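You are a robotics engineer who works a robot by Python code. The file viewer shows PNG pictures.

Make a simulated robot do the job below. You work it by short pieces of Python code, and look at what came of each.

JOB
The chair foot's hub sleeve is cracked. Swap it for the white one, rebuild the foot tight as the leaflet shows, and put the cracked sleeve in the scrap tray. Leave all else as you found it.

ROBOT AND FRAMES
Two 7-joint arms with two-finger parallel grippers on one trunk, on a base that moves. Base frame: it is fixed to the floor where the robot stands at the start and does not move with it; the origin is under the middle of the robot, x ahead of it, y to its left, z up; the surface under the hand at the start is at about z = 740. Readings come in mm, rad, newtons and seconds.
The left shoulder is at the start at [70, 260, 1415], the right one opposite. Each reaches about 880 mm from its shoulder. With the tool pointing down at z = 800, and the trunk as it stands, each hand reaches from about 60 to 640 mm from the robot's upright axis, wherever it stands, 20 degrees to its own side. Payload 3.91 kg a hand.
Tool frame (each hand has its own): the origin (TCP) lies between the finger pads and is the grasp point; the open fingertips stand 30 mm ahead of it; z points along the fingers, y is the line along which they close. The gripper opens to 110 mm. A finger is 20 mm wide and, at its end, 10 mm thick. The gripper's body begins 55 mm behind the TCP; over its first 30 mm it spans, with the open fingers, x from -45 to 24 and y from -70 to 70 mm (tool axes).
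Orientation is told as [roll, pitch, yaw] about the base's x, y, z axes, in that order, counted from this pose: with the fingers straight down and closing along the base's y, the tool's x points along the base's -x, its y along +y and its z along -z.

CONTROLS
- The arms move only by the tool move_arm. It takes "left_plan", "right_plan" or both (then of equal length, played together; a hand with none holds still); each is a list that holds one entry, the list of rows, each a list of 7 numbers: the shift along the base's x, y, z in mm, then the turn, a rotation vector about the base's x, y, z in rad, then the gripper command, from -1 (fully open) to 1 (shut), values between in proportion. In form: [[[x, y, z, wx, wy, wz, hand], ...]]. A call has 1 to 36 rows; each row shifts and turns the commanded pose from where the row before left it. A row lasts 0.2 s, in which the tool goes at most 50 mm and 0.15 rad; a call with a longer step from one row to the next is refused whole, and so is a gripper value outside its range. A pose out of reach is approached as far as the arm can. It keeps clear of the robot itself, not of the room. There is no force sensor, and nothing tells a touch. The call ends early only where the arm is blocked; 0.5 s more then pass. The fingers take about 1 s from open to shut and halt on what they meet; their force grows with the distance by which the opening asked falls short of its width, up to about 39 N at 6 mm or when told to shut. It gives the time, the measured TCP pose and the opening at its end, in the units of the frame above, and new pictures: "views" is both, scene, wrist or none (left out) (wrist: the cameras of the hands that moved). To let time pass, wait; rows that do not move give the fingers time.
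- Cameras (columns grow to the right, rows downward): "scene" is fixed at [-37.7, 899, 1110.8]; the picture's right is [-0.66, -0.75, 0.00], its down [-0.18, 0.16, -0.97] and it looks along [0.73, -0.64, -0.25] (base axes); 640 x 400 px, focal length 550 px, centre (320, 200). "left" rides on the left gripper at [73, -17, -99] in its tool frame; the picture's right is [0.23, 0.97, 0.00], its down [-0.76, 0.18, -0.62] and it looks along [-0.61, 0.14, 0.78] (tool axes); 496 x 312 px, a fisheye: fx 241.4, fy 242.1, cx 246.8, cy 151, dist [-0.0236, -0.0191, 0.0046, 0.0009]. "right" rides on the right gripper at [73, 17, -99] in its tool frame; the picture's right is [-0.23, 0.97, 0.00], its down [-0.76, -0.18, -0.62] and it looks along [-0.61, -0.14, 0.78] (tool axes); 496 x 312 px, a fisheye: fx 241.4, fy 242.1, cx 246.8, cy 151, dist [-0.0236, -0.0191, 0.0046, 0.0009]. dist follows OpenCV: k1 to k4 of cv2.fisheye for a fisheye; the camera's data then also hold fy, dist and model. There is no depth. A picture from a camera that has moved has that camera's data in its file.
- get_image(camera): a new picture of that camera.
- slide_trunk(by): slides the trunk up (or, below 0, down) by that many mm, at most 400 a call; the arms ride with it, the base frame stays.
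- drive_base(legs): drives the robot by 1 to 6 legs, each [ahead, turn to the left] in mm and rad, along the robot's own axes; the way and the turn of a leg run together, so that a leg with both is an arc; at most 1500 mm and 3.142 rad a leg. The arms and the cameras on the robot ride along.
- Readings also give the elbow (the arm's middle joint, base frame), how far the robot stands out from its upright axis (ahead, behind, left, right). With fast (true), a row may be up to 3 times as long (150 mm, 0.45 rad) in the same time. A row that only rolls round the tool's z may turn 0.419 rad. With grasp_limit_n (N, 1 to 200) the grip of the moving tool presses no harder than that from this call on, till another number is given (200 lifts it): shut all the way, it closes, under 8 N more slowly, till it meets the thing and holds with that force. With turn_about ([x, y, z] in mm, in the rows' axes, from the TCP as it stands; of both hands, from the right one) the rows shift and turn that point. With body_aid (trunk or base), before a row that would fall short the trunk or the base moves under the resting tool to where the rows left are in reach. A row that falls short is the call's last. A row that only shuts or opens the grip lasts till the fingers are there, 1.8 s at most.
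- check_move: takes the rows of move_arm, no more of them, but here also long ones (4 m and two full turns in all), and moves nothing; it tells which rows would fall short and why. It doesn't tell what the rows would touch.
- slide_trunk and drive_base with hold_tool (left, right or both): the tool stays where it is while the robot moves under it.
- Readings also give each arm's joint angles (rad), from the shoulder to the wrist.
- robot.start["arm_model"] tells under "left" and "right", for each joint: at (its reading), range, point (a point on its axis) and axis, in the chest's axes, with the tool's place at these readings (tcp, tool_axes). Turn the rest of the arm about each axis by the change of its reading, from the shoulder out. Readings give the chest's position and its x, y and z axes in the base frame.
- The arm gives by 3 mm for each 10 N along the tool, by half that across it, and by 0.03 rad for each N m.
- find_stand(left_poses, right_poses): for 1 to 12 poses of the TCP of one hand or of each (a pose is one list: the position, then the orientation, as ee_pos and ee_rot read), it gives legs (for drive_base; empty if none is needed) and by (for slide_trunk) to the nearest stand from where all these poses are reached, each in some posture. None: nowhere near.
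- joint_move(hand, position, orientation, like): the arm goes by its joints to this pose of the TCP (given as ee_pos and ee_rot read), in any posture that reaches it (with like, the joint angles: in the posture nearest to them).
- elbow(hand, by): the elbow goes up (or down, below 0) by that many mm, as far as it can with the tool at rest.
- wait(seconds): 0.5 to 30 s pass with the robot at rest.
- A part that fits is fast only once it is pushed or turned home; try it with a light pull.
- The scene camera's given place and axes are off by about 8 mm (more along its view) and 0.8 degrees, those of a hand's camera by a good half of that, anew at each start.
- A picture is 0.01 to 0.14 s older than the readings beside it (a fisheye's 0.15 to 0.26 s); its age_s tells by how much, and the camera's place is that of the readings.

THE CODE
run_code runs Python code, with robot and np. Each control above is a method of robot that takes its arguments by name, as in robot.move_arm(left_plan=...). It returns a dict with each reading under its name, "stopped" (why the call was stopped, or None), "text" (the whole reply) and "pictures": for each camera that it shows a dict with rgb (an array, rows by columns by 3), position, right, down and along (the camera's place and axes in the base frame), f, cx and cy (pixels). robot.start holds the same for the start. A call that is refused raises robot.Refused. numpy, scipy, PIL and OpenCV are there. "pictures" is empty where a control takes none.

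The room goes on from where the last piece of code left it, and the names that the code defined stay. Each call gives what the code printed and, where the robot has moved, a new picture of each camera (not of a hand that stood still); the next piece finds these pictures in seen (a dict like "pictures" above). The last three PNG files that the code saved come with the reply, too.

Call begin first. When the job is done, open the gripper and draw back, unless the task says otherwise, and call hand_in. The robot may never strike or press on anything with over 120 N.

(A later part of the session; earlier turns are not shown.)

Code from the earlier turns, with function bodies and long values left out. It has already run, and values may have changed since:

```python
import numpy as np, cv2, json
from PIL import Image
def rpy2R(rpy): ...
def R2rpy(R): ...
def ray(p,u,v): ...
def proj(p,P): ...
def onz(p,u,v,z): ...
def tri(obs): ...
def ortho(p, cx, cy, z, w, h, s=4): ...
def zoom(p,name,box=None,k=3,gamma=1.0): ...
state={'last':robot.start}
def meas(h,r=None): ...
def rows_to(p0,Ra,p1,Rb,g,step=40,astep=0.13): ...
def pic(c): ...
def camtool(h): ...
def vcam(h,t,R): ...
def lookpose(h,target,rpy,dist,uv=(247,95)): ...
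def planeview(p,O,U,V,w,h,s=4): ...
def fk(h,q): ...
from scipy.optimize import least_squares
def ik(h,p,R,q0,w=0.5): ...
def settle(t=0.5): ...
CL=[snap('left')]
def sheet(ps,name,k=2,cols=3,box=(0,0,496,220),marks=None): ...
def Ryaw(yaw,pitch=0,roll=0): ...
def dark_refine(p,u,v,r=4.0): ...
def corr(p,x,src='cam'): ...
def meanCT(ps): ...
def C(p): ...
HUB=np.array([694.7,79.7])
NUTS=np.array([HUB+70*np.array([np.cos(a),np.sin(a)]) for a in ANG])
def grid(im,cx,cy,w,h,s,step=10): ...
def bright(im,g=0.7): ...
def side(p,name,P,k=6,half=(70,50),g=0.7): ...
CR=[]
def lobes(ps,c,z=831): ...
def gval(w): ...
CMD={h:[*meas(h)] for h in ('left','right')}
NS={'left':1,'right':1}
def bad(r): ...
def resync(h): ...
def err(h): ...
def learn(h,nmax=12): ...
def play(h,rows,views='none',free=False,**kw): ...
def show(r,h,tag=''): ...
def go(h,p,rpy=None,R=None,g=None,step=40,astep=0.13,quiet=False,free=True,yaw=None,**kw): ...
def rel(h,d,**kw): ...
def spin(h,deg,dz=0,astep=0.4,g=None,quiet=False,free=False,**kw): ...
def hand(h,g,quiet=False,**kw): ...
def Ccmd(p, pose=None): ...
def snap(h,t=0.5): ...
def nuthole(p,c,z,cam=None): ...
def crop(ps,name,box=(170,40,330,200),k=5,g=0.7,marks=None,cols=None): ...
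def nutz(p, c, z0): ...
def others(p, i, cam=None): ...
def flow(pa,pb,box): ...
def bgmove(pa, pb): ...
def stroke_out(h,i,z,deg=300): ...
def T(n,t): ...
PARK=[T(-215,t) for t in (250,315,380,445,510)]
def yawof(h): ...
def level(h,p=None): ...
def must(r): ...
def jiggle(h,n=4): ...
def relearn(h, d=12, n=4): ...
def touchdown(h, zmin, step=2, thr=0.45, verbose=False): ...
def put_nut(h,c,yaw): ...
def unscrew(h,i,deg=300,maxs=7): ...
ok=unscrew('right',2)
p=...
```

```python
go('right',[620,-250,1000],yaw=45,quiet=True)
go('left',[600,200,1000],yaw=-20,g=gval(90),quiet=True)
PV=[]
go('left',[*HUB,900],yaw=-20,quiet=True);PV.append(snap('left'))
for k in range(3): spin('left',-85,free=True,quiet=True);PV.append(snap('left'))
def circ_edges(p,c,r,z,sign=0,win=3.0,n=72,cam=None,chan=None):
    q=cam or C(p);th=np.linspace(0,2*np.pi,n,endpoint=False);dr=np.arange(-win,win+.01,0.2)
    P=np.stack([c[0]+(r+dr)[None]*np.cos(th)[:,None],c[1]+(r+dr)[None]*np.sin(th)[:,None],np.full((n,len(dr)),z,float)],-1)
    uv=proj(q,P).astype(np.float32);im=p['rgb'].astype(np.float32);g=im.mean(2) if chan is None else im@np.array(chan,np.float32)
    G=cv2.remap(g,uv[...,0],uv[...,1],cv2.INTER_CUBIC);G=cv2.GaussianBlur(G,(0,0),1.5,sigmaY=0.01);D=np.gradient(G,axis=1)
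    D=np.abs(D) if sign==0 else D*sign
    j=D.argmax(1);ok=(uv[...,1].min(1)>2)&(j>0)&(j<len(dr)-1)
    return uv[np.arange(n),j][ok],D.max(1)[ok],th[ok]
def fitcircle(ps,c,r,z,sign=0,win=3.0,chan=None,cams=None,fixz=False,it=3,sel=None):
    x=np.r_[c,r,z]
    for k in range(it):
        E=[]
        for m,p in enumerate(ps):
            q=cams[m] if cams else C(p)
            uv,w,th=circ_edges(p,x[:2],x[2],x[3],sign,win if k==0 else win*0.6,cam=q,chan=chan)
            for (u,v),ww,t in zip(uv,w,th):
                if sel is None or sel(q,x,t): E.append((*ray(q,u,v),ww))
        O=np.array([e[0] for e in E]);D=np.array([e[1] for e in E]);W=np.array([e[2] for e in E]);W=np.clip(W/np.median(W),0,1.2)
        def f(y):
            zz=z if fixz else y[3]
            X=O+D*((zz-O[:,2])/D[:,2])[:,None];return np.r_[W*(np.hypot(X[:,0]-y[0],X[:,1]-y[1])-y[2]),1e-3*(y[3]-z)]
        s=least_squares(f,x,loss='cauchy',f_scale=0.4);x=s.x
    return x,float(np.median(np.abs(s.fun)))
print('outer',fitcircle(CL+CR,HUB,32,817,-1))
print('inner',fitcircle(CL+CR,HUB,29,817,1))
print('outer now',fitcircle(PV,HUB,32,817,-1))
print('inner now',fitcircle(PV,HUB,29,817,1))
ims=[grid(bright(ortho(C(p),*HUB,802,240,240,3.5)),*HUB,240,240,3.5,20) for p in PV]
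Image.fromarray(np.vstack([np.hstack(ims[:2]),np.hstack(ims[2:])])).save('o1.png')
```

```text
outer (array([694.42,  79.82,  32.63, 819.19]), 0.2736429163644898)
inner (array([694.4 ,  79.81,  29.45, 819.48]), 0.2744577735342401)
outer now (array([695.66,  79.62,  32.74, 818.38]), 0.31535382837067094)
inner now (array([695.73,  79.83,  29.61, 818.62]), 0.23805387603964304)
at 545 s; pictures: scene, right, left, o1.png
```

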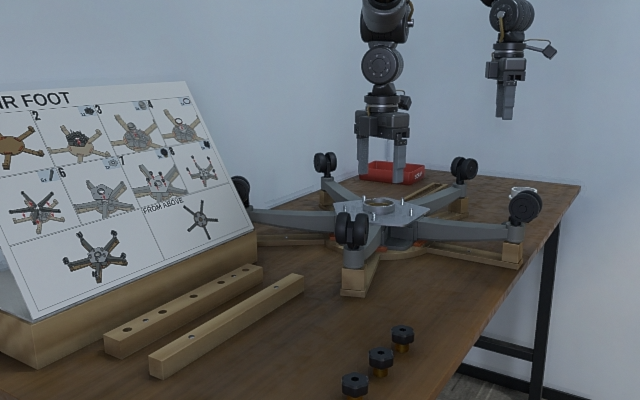

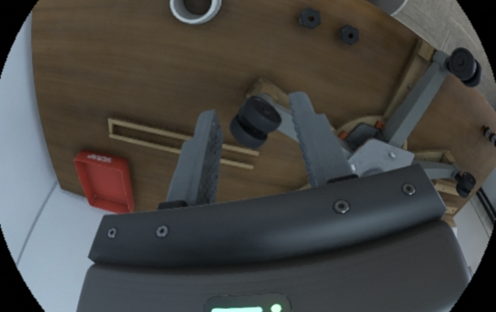

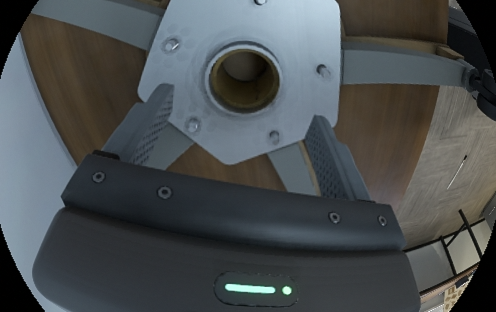

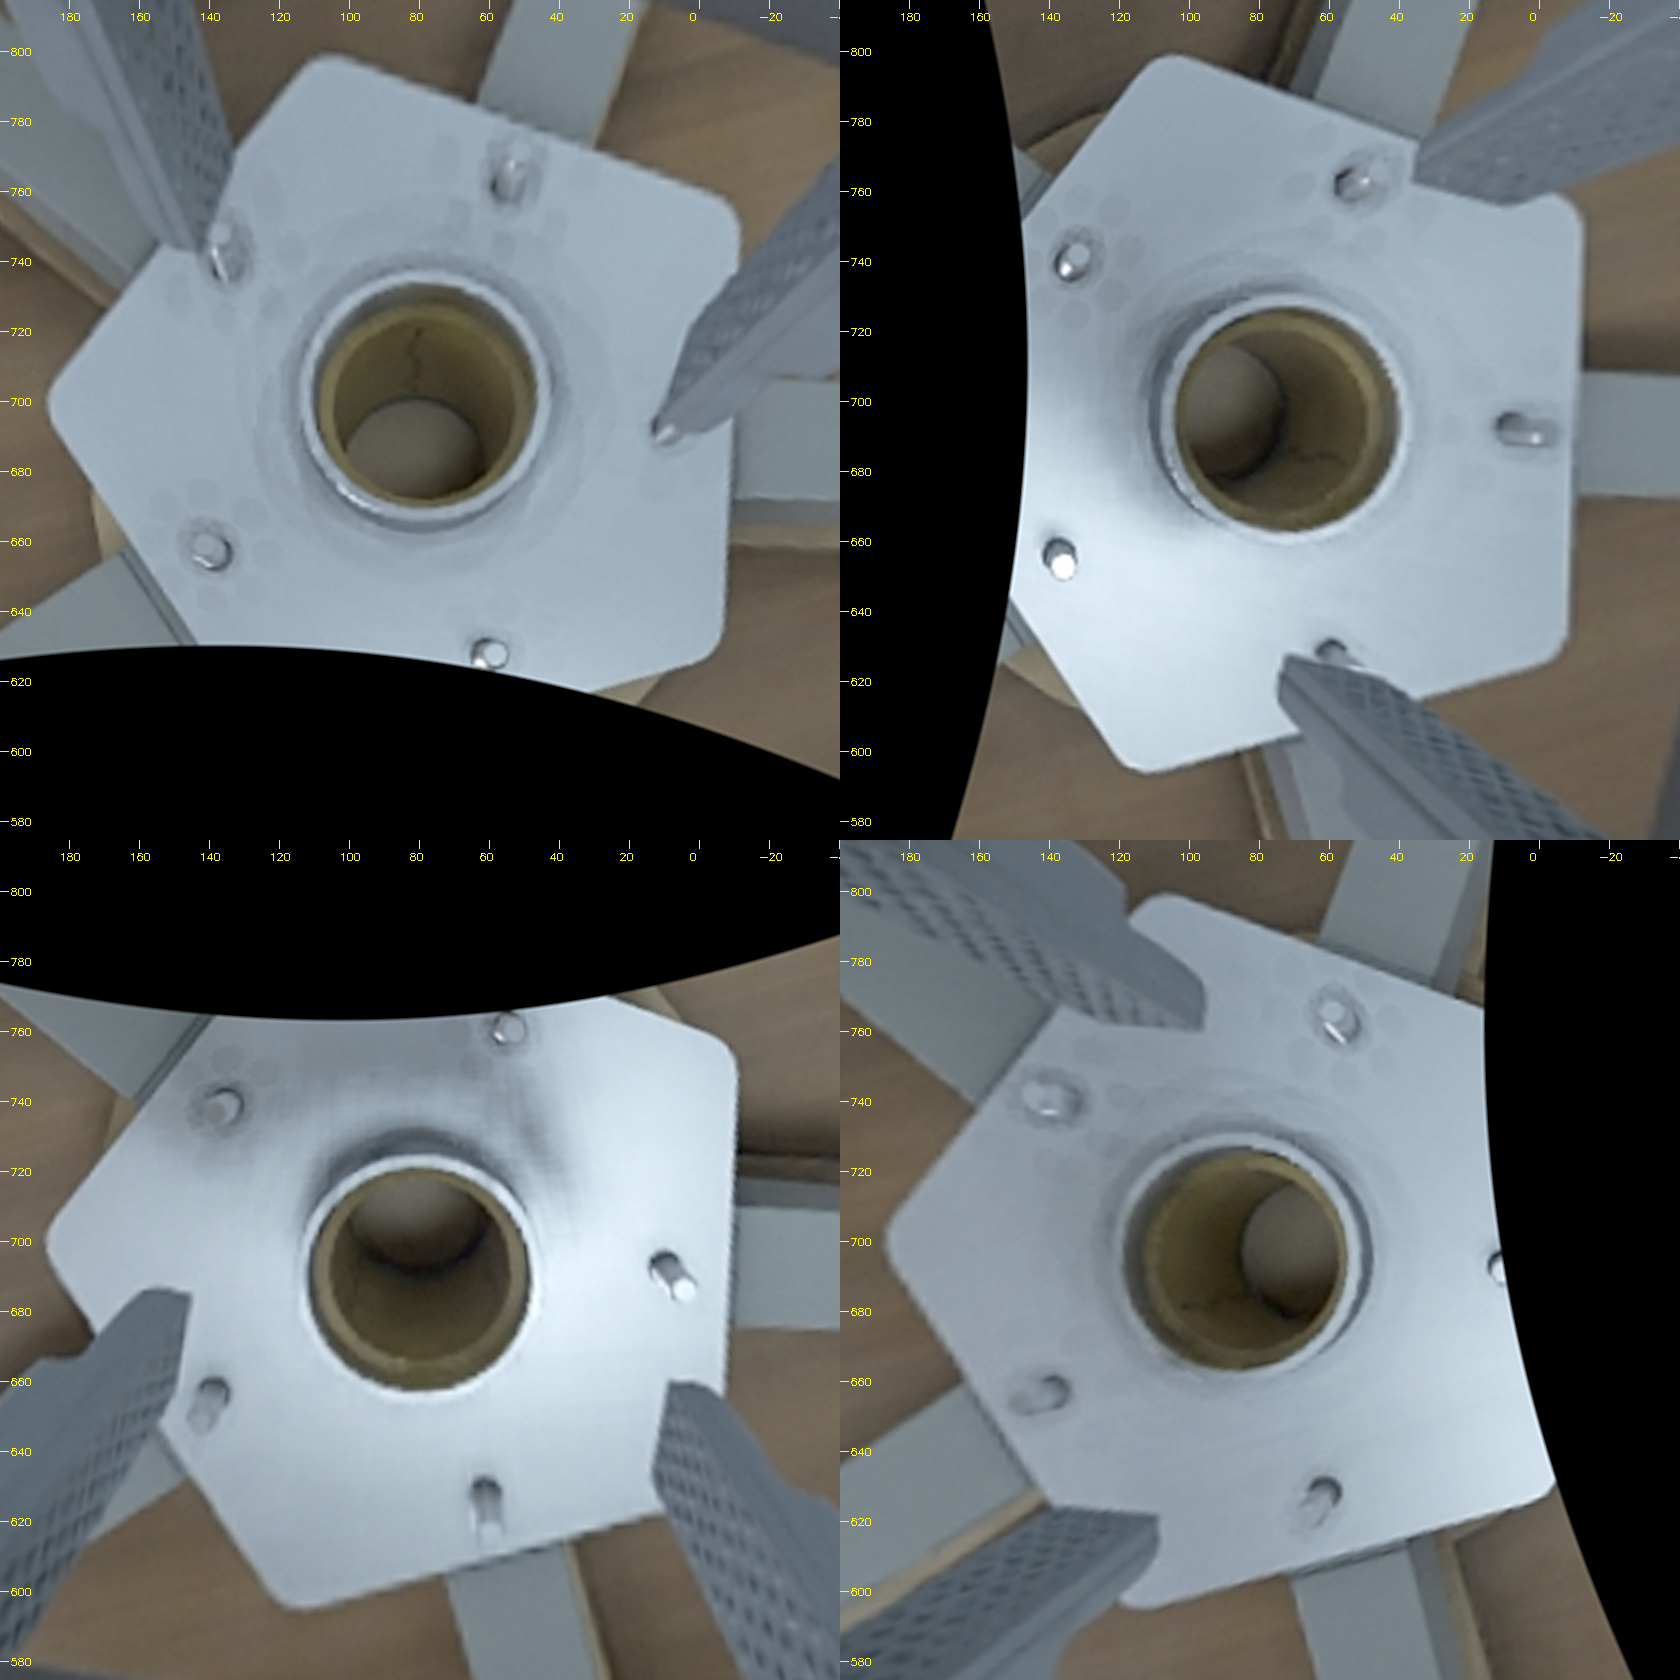

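```python
spin('left',255,free=True,quiet=True)
go('left',[*HUB,870],yaw=-20.5,g=gval(80));relearn('left')
go('left',[695.2,79.7,870],yaw=-20.5)
p=snap('left');x,e=fitcircle([p],HUB,29.5,819,1,cams=[Ccmd(p)],fixz=True);print(x,e)
go('left',[*x[:2],835],step=10)
p=snap('left');x,e=fitcircle([p],HUB,29.5,819,1,cams=[Ccmd(p)],fixz=True);print(x,e)
go('left',[*x[:2],835],free=False)
PL0=snap('left')
hand('left',1.0)
PL1=snap('left');print(bgmove(PL0,PL1))
crop([PL0,PL1],'n.png',box=(90,0,400,200),k=3)
```

```text
left t548.5 cmd[694.71  79.66 869.91] yaw -20.5 err[ 0.09 -0.46 -1.01] mrad[-0. -3. -1.] open 80.5 q7 1.457
relearn [ 0.57 -1.38  0.84] [-0. -2. -1.]
left t553.4 cmd[695.18  79.74 869.89] yaw -20.5 err[-0.18  0.36 -0.89] mrad[ 1. -1. -3.] open 80.5 q7 1.443
[695.39  79.11  29.73 819.  ] 0.019591062029601432
left t555.2 cmd[695.35  79.29 835.02] yaw -20.5 err[-0.35  1.61  0.18] mrad[-1. -0. -3.] open 80.5 q7 1.281
[695.74  78.72  29.74 819.  ] 0.012765106165220821
left t556.2 cmd[695.74  78.72 835.  ] yaw -20.5 err[-0.04 -0.02 -0.2 ] mrad[-2. -2. -1.] open 80.5 q7 1.278
left t557.7 cmd[695.74  78.72 835.  ] yaw -20.5 err[-0.24  0.48 -0.2 ] mrad[ 1. -1. -1.] open 65.5 q7 1.279
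[1.09 1.63 1.12]
at 558 s; pictures: scene, left, n.png
```

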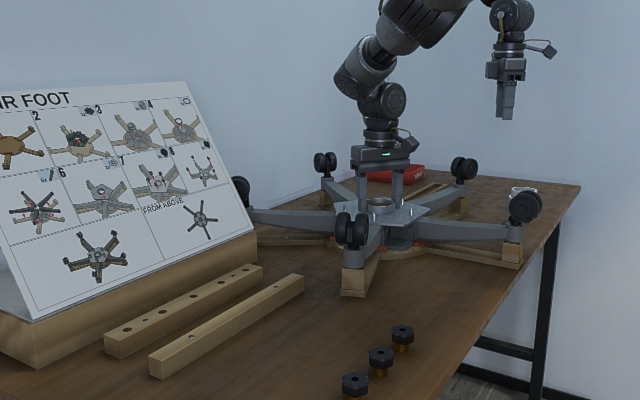

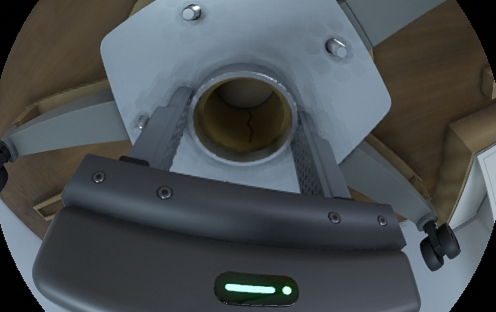

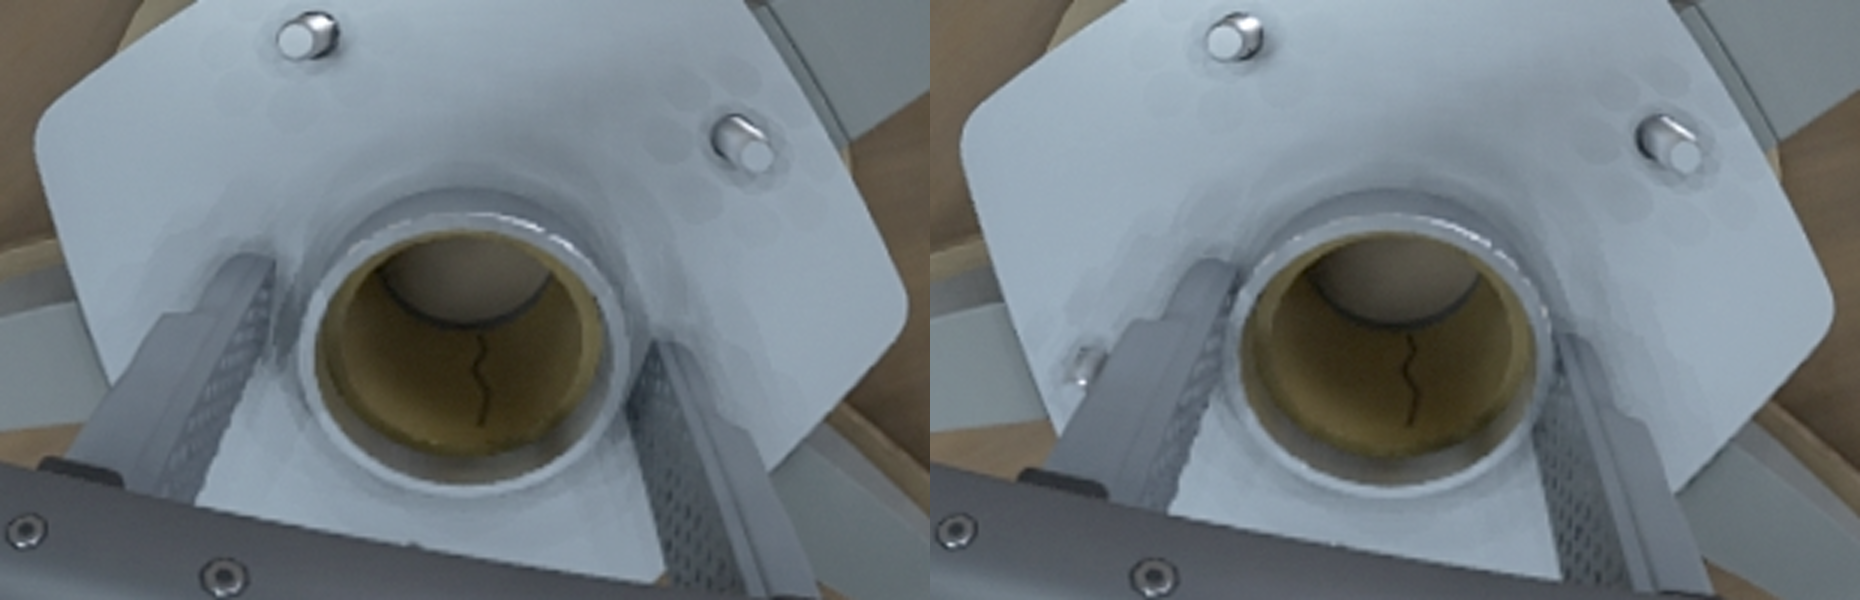

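```python
LIFT=[PL1]
for d in (3,4,5,6,6):
    r=rel('left',[0,0,d],step=2,free=False);LIFT.append(snap('left'))
    if err('left')[0][2]<-6: print('binding');break
crop(LIFT,'n.png',box=(90,0,400,200),k=2,cols=3)
s=pic('scene');zoom(s,'s1.png',(320,150,450,260),10,0.8)
```

```text
left t558.9 cmd[695.74  78.72 838.  ] yaw -20.5 err[-1.04 -0.12 -0.3 ] mrad[ 1. -1. -1.] open 65.5 q7 1.292
left t560.3 cmd[695.74  78.72 842.  ] yaw -20.5 err[ 0.26  0.58 -1.4 ] mrad[ 1. -1. -1.] open 65.5 q7 1.306
left t561.8 cmd[695.74  78.72 847.  ] yaw -20.5 err[ 0.66 -0.62  0.6 ] mrad[ 1. -1. -3.] open 65.5 q7 1.337
left t563.3 cmd[695.74  78.72 853.  ] yaw -20.5 err[-0.24 -0.22 -0.5 ] mrad[ 1. -1. -1.] open 65.5 q7 1.365
left t564.7 cmd[695.74  78.72 859.  ] yaw -20.5 err[ 0.66 -0.12 -0.7 ] mrad[ 1. -1. -1.] open 65.5 q7 1.389
at 565 s; pictures: scene, left, n.png, s1.png
```

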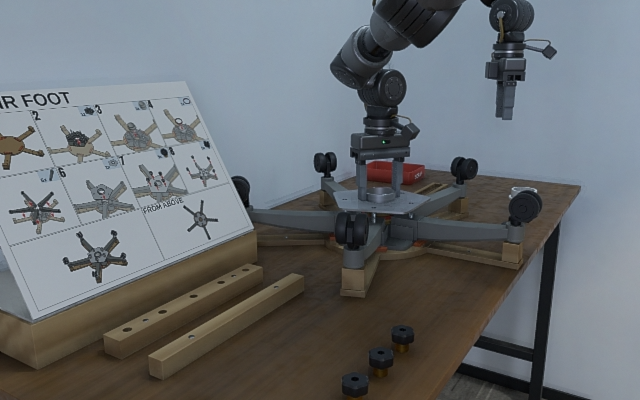

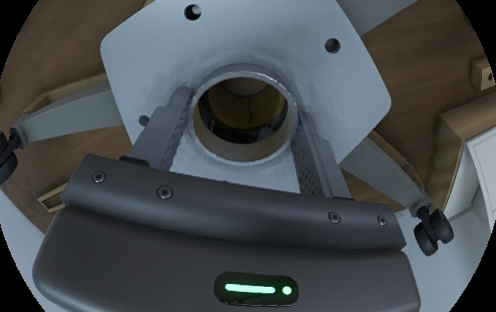

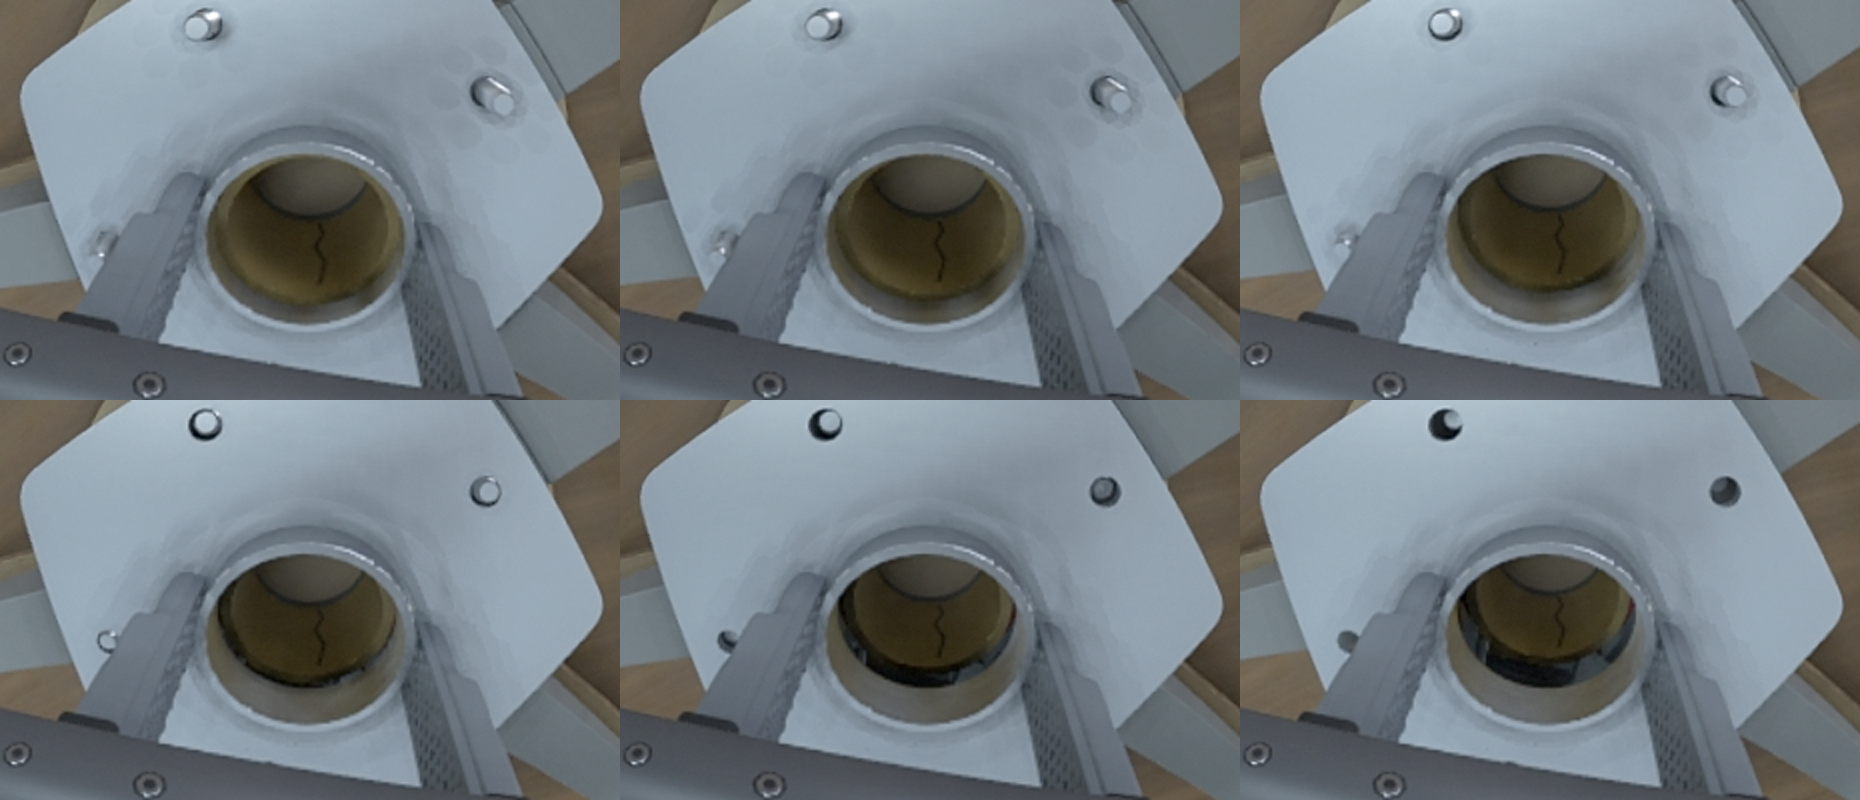

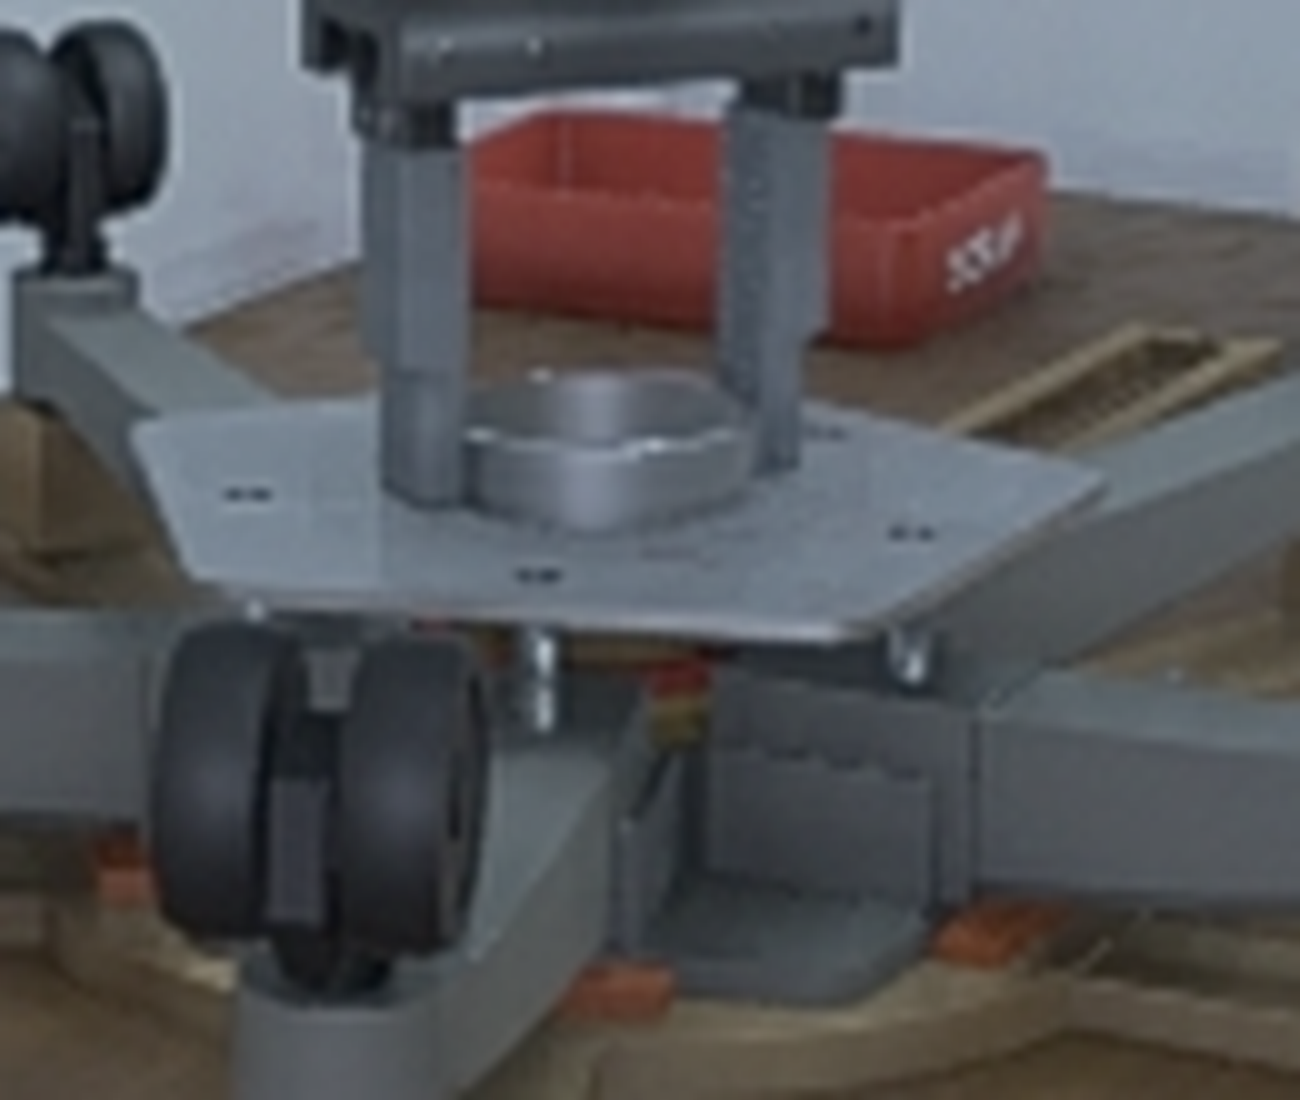

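```python
rel('left',[0,0,30],step=15,free=False);PL2=snap('left')
go('left',[*CMD['left'][0][:2],990],step=25,free=False)
go('left',[*T(-120,440),990],step=25,free=False)
PL3=snap('left')
HV=[]
go('right',[*HUB,960],yaw=45,g=-1.0,quiet=True);go('right',[*HUB,890],yaw=45,quiet=True);HV.append(snap('right'))
for k in range(3): spin('right',85,free=True,quiet=True);HV.append(snap('right'))
crop(HV,'n.png',box=(110,0,400,190),k=3,cols=2)
s=pic('scene');zoom(s,'s1.png',(320,170,450,260),12,0.8)
```

```text
left t566.0 cmd[695.74  78.72 889.  ] yaw -20.5 err[-0.84  1.38  0.5 ] mrad[ 1. -1. -1.] open 65.5 q7 1.518
left t568.0 cmd[695.74  78.72 990.  ] yaw -20.5 err[-1.74 -0.72 -0.5 ] mrad[-0. -3. -1.] open 65.5 q7 2.128
left t572.3 cmd[454.67 467.5  990.  ] yaw -20.5 err[-1.17  0.8  -1.4 ] mrad[ 4.  4. -1.] open 65.5 q7 1.787
at 582 s; pictures: scene, right, left, n.png, s1.png
```

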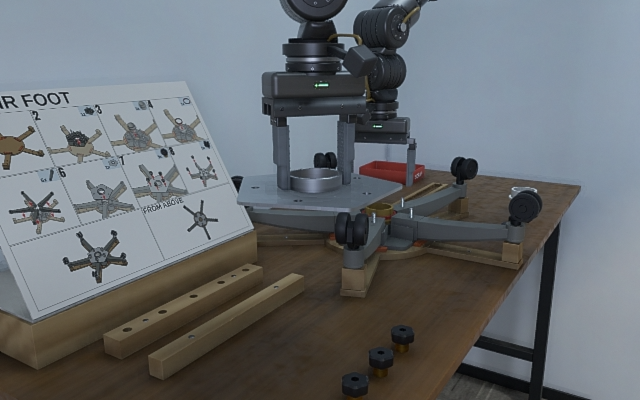

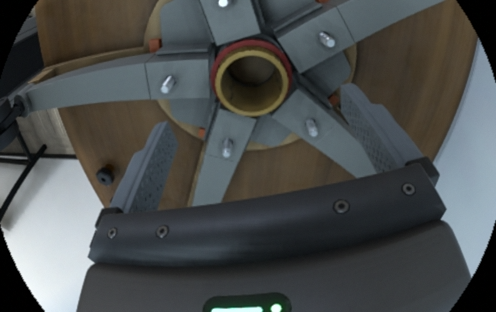

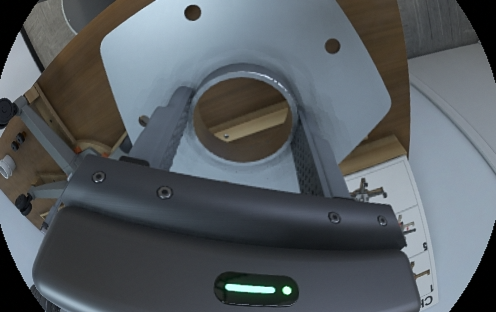

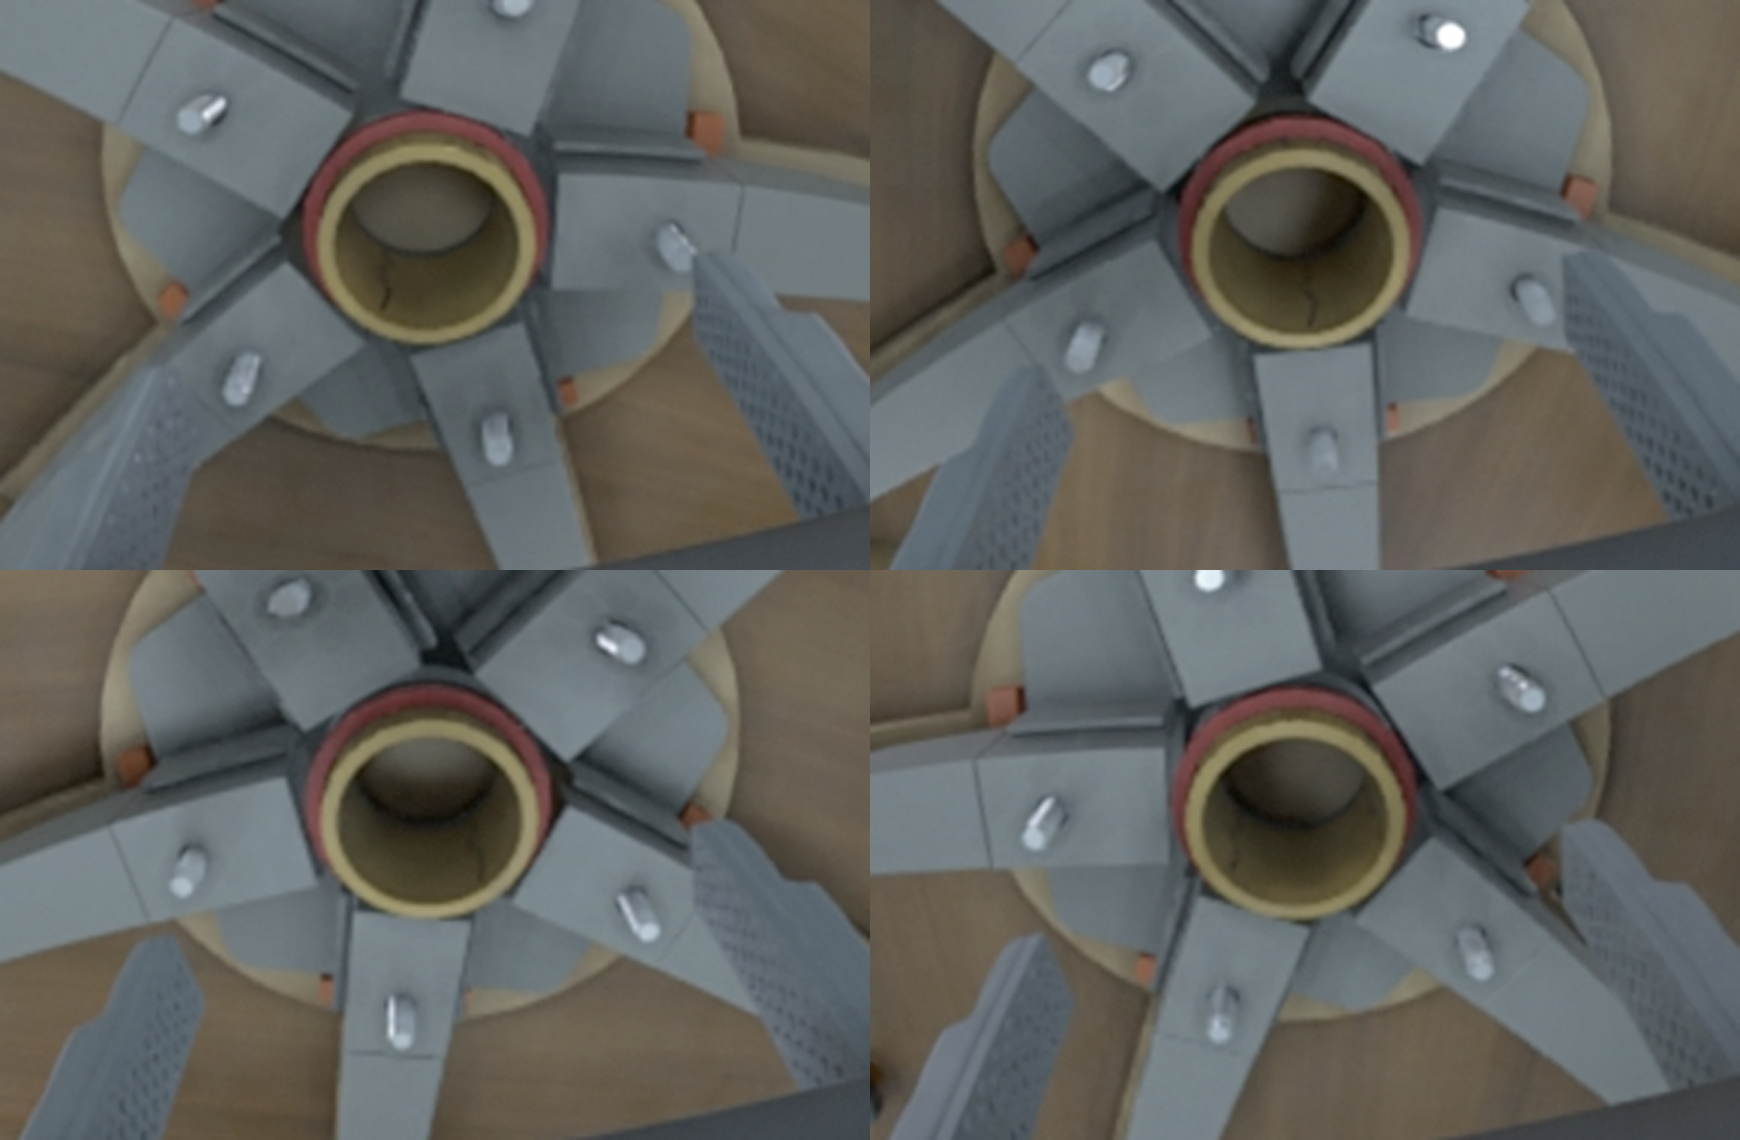

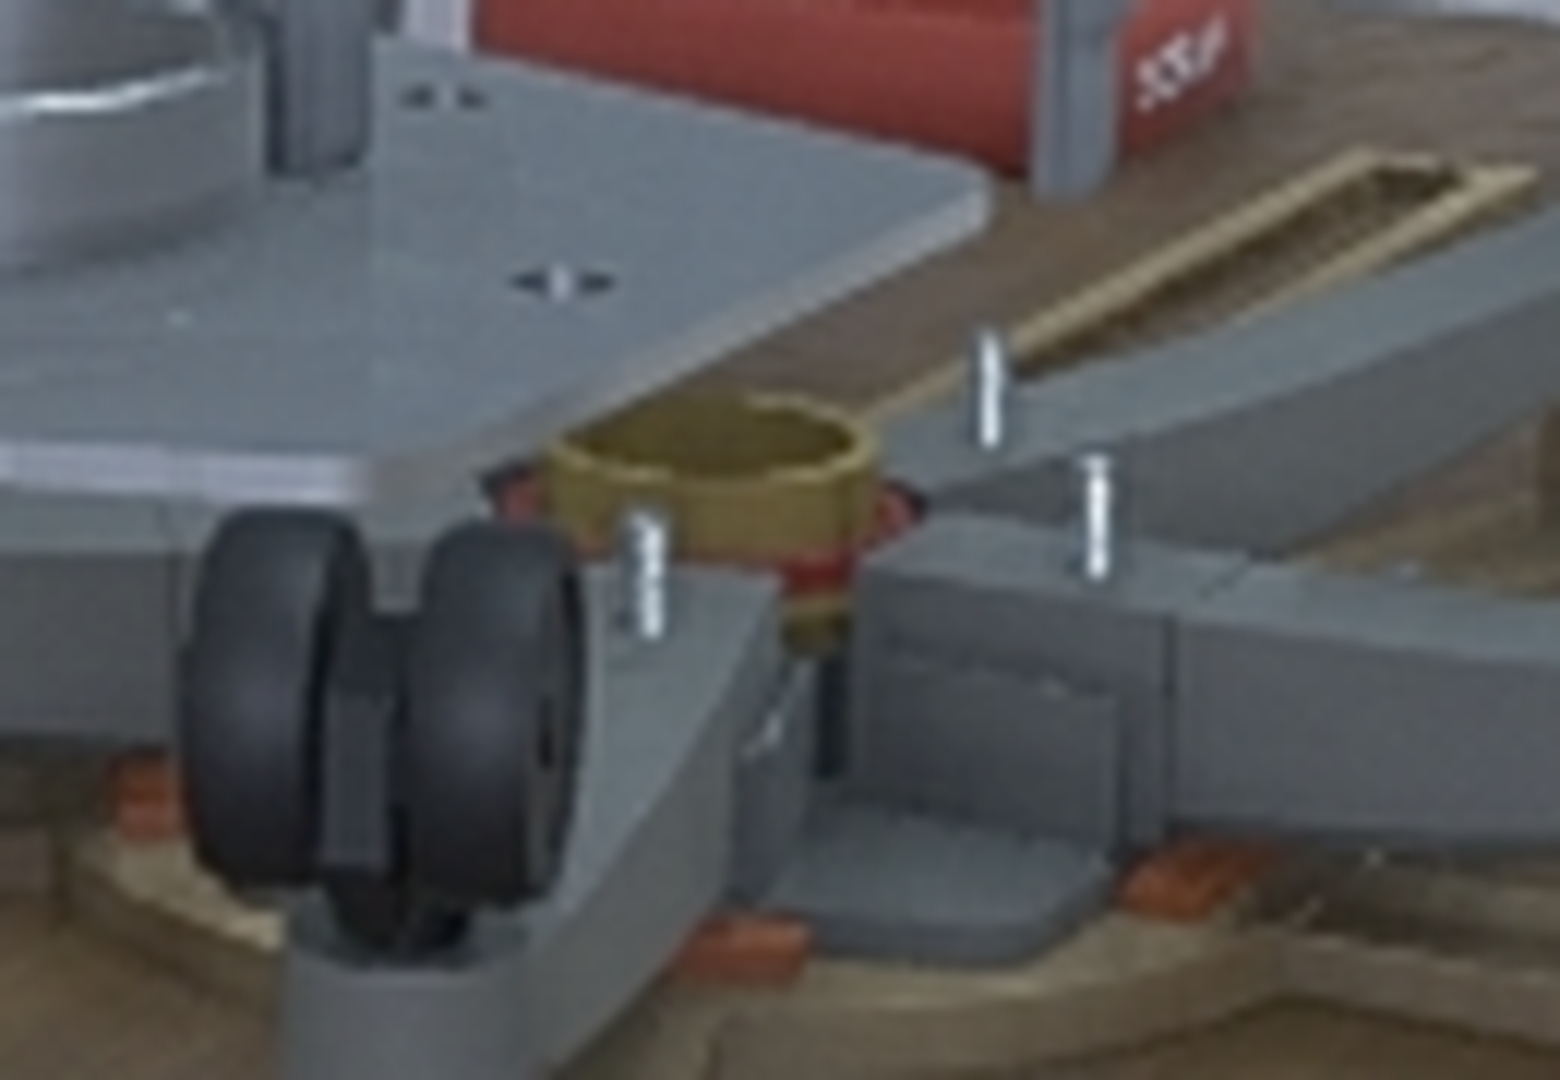

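```python
YEL=[0.5,0.5,-1.0];RED=[1,-1,0]
cs=[Ccmd(p) for p in HV]
for nm,cams in (('read',None),('cmd',cs)):
    print(nm,'sleeve outer',fitcircle(HV,HUB,28,812,-1,win=2.5,cams=cams))
    print(nm,'sleeve inner',fitcircle(HV,HUB,24,812,1,win=2.5,cams=cams))
    print(nm,'ring outer',fitcircle(HV,HUB,33,797,-1,win=2.5,cams=cams,chan=RED,sel=lambda q,x,t:(q['position'][:2]-x[:2])@[np.cos(t),np.sin(t)]>-20))
ims=[grid(bright(ortho(C(p),*HUB,798,200,200,4.2)),*HUB,200,200,4.2,20) for p in HV]
Image.fromarray(np.vstack([np.hstack(ims[:2]),np.hstack(ims[2:])])).save('o1.png')
spin('right',-255,free=True,quiet=True)
go('right',[*HUB,980],quiet=True)
WS=np.array([603,-343.])
go('right',[*WS,980],yaw=45,quiet=True)
WV=[]
go('right',[*WS,880],yaw=45,quiet=True);WV.append(snap('right'))
for k in range(2): spin('right',100,free=True,quiet=True);WV.append(snap('right'))
spin('right',-200,free=True,quiet=True)
t=lookpose('right',[*WS,770],[0,-0.6,0.3],210,(247,100));print(t)
go('right',t,[0,-0.6,0.3]);WV.append(snap('right'))
crop(WV,'n.png',box=(150,10,350,170),k=4,cols=2)
```

```text
read sleeve outer (array([694.95,  79.36,  28.91, 811.36]), 0.3508089556223595)
read sleeve inner (array([694.99,  79.38,  24.68, 811.6 ]), 0.3429429825386769)
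read ring outer (array([695.03,  79.33,  34.63, 797.76]), 0.3434183358610929)
cmd sleeve outer (array([694.3 ,  79.1 ,  28.99, 811.24]), 0.33146826804071666)
cmd sleeve inner (array([694.35,  79.05,  24.72, 811.45]), 0.3194907645255289)
cmd ring outer (array([694.34,  79.16,  34.71, 797.38]), 0.3733197859173949)
[ 539.95 -358.93  833.95]
right t597.7 cmd[ 539.9  -358.85  833.96] yaw 17.2 err[-0.5   0.85  0.14] mrad[2. 4. 5.] open 109.9 q7 1.115
at 598 s; pictures: scene, right, o1.png, n.png
```

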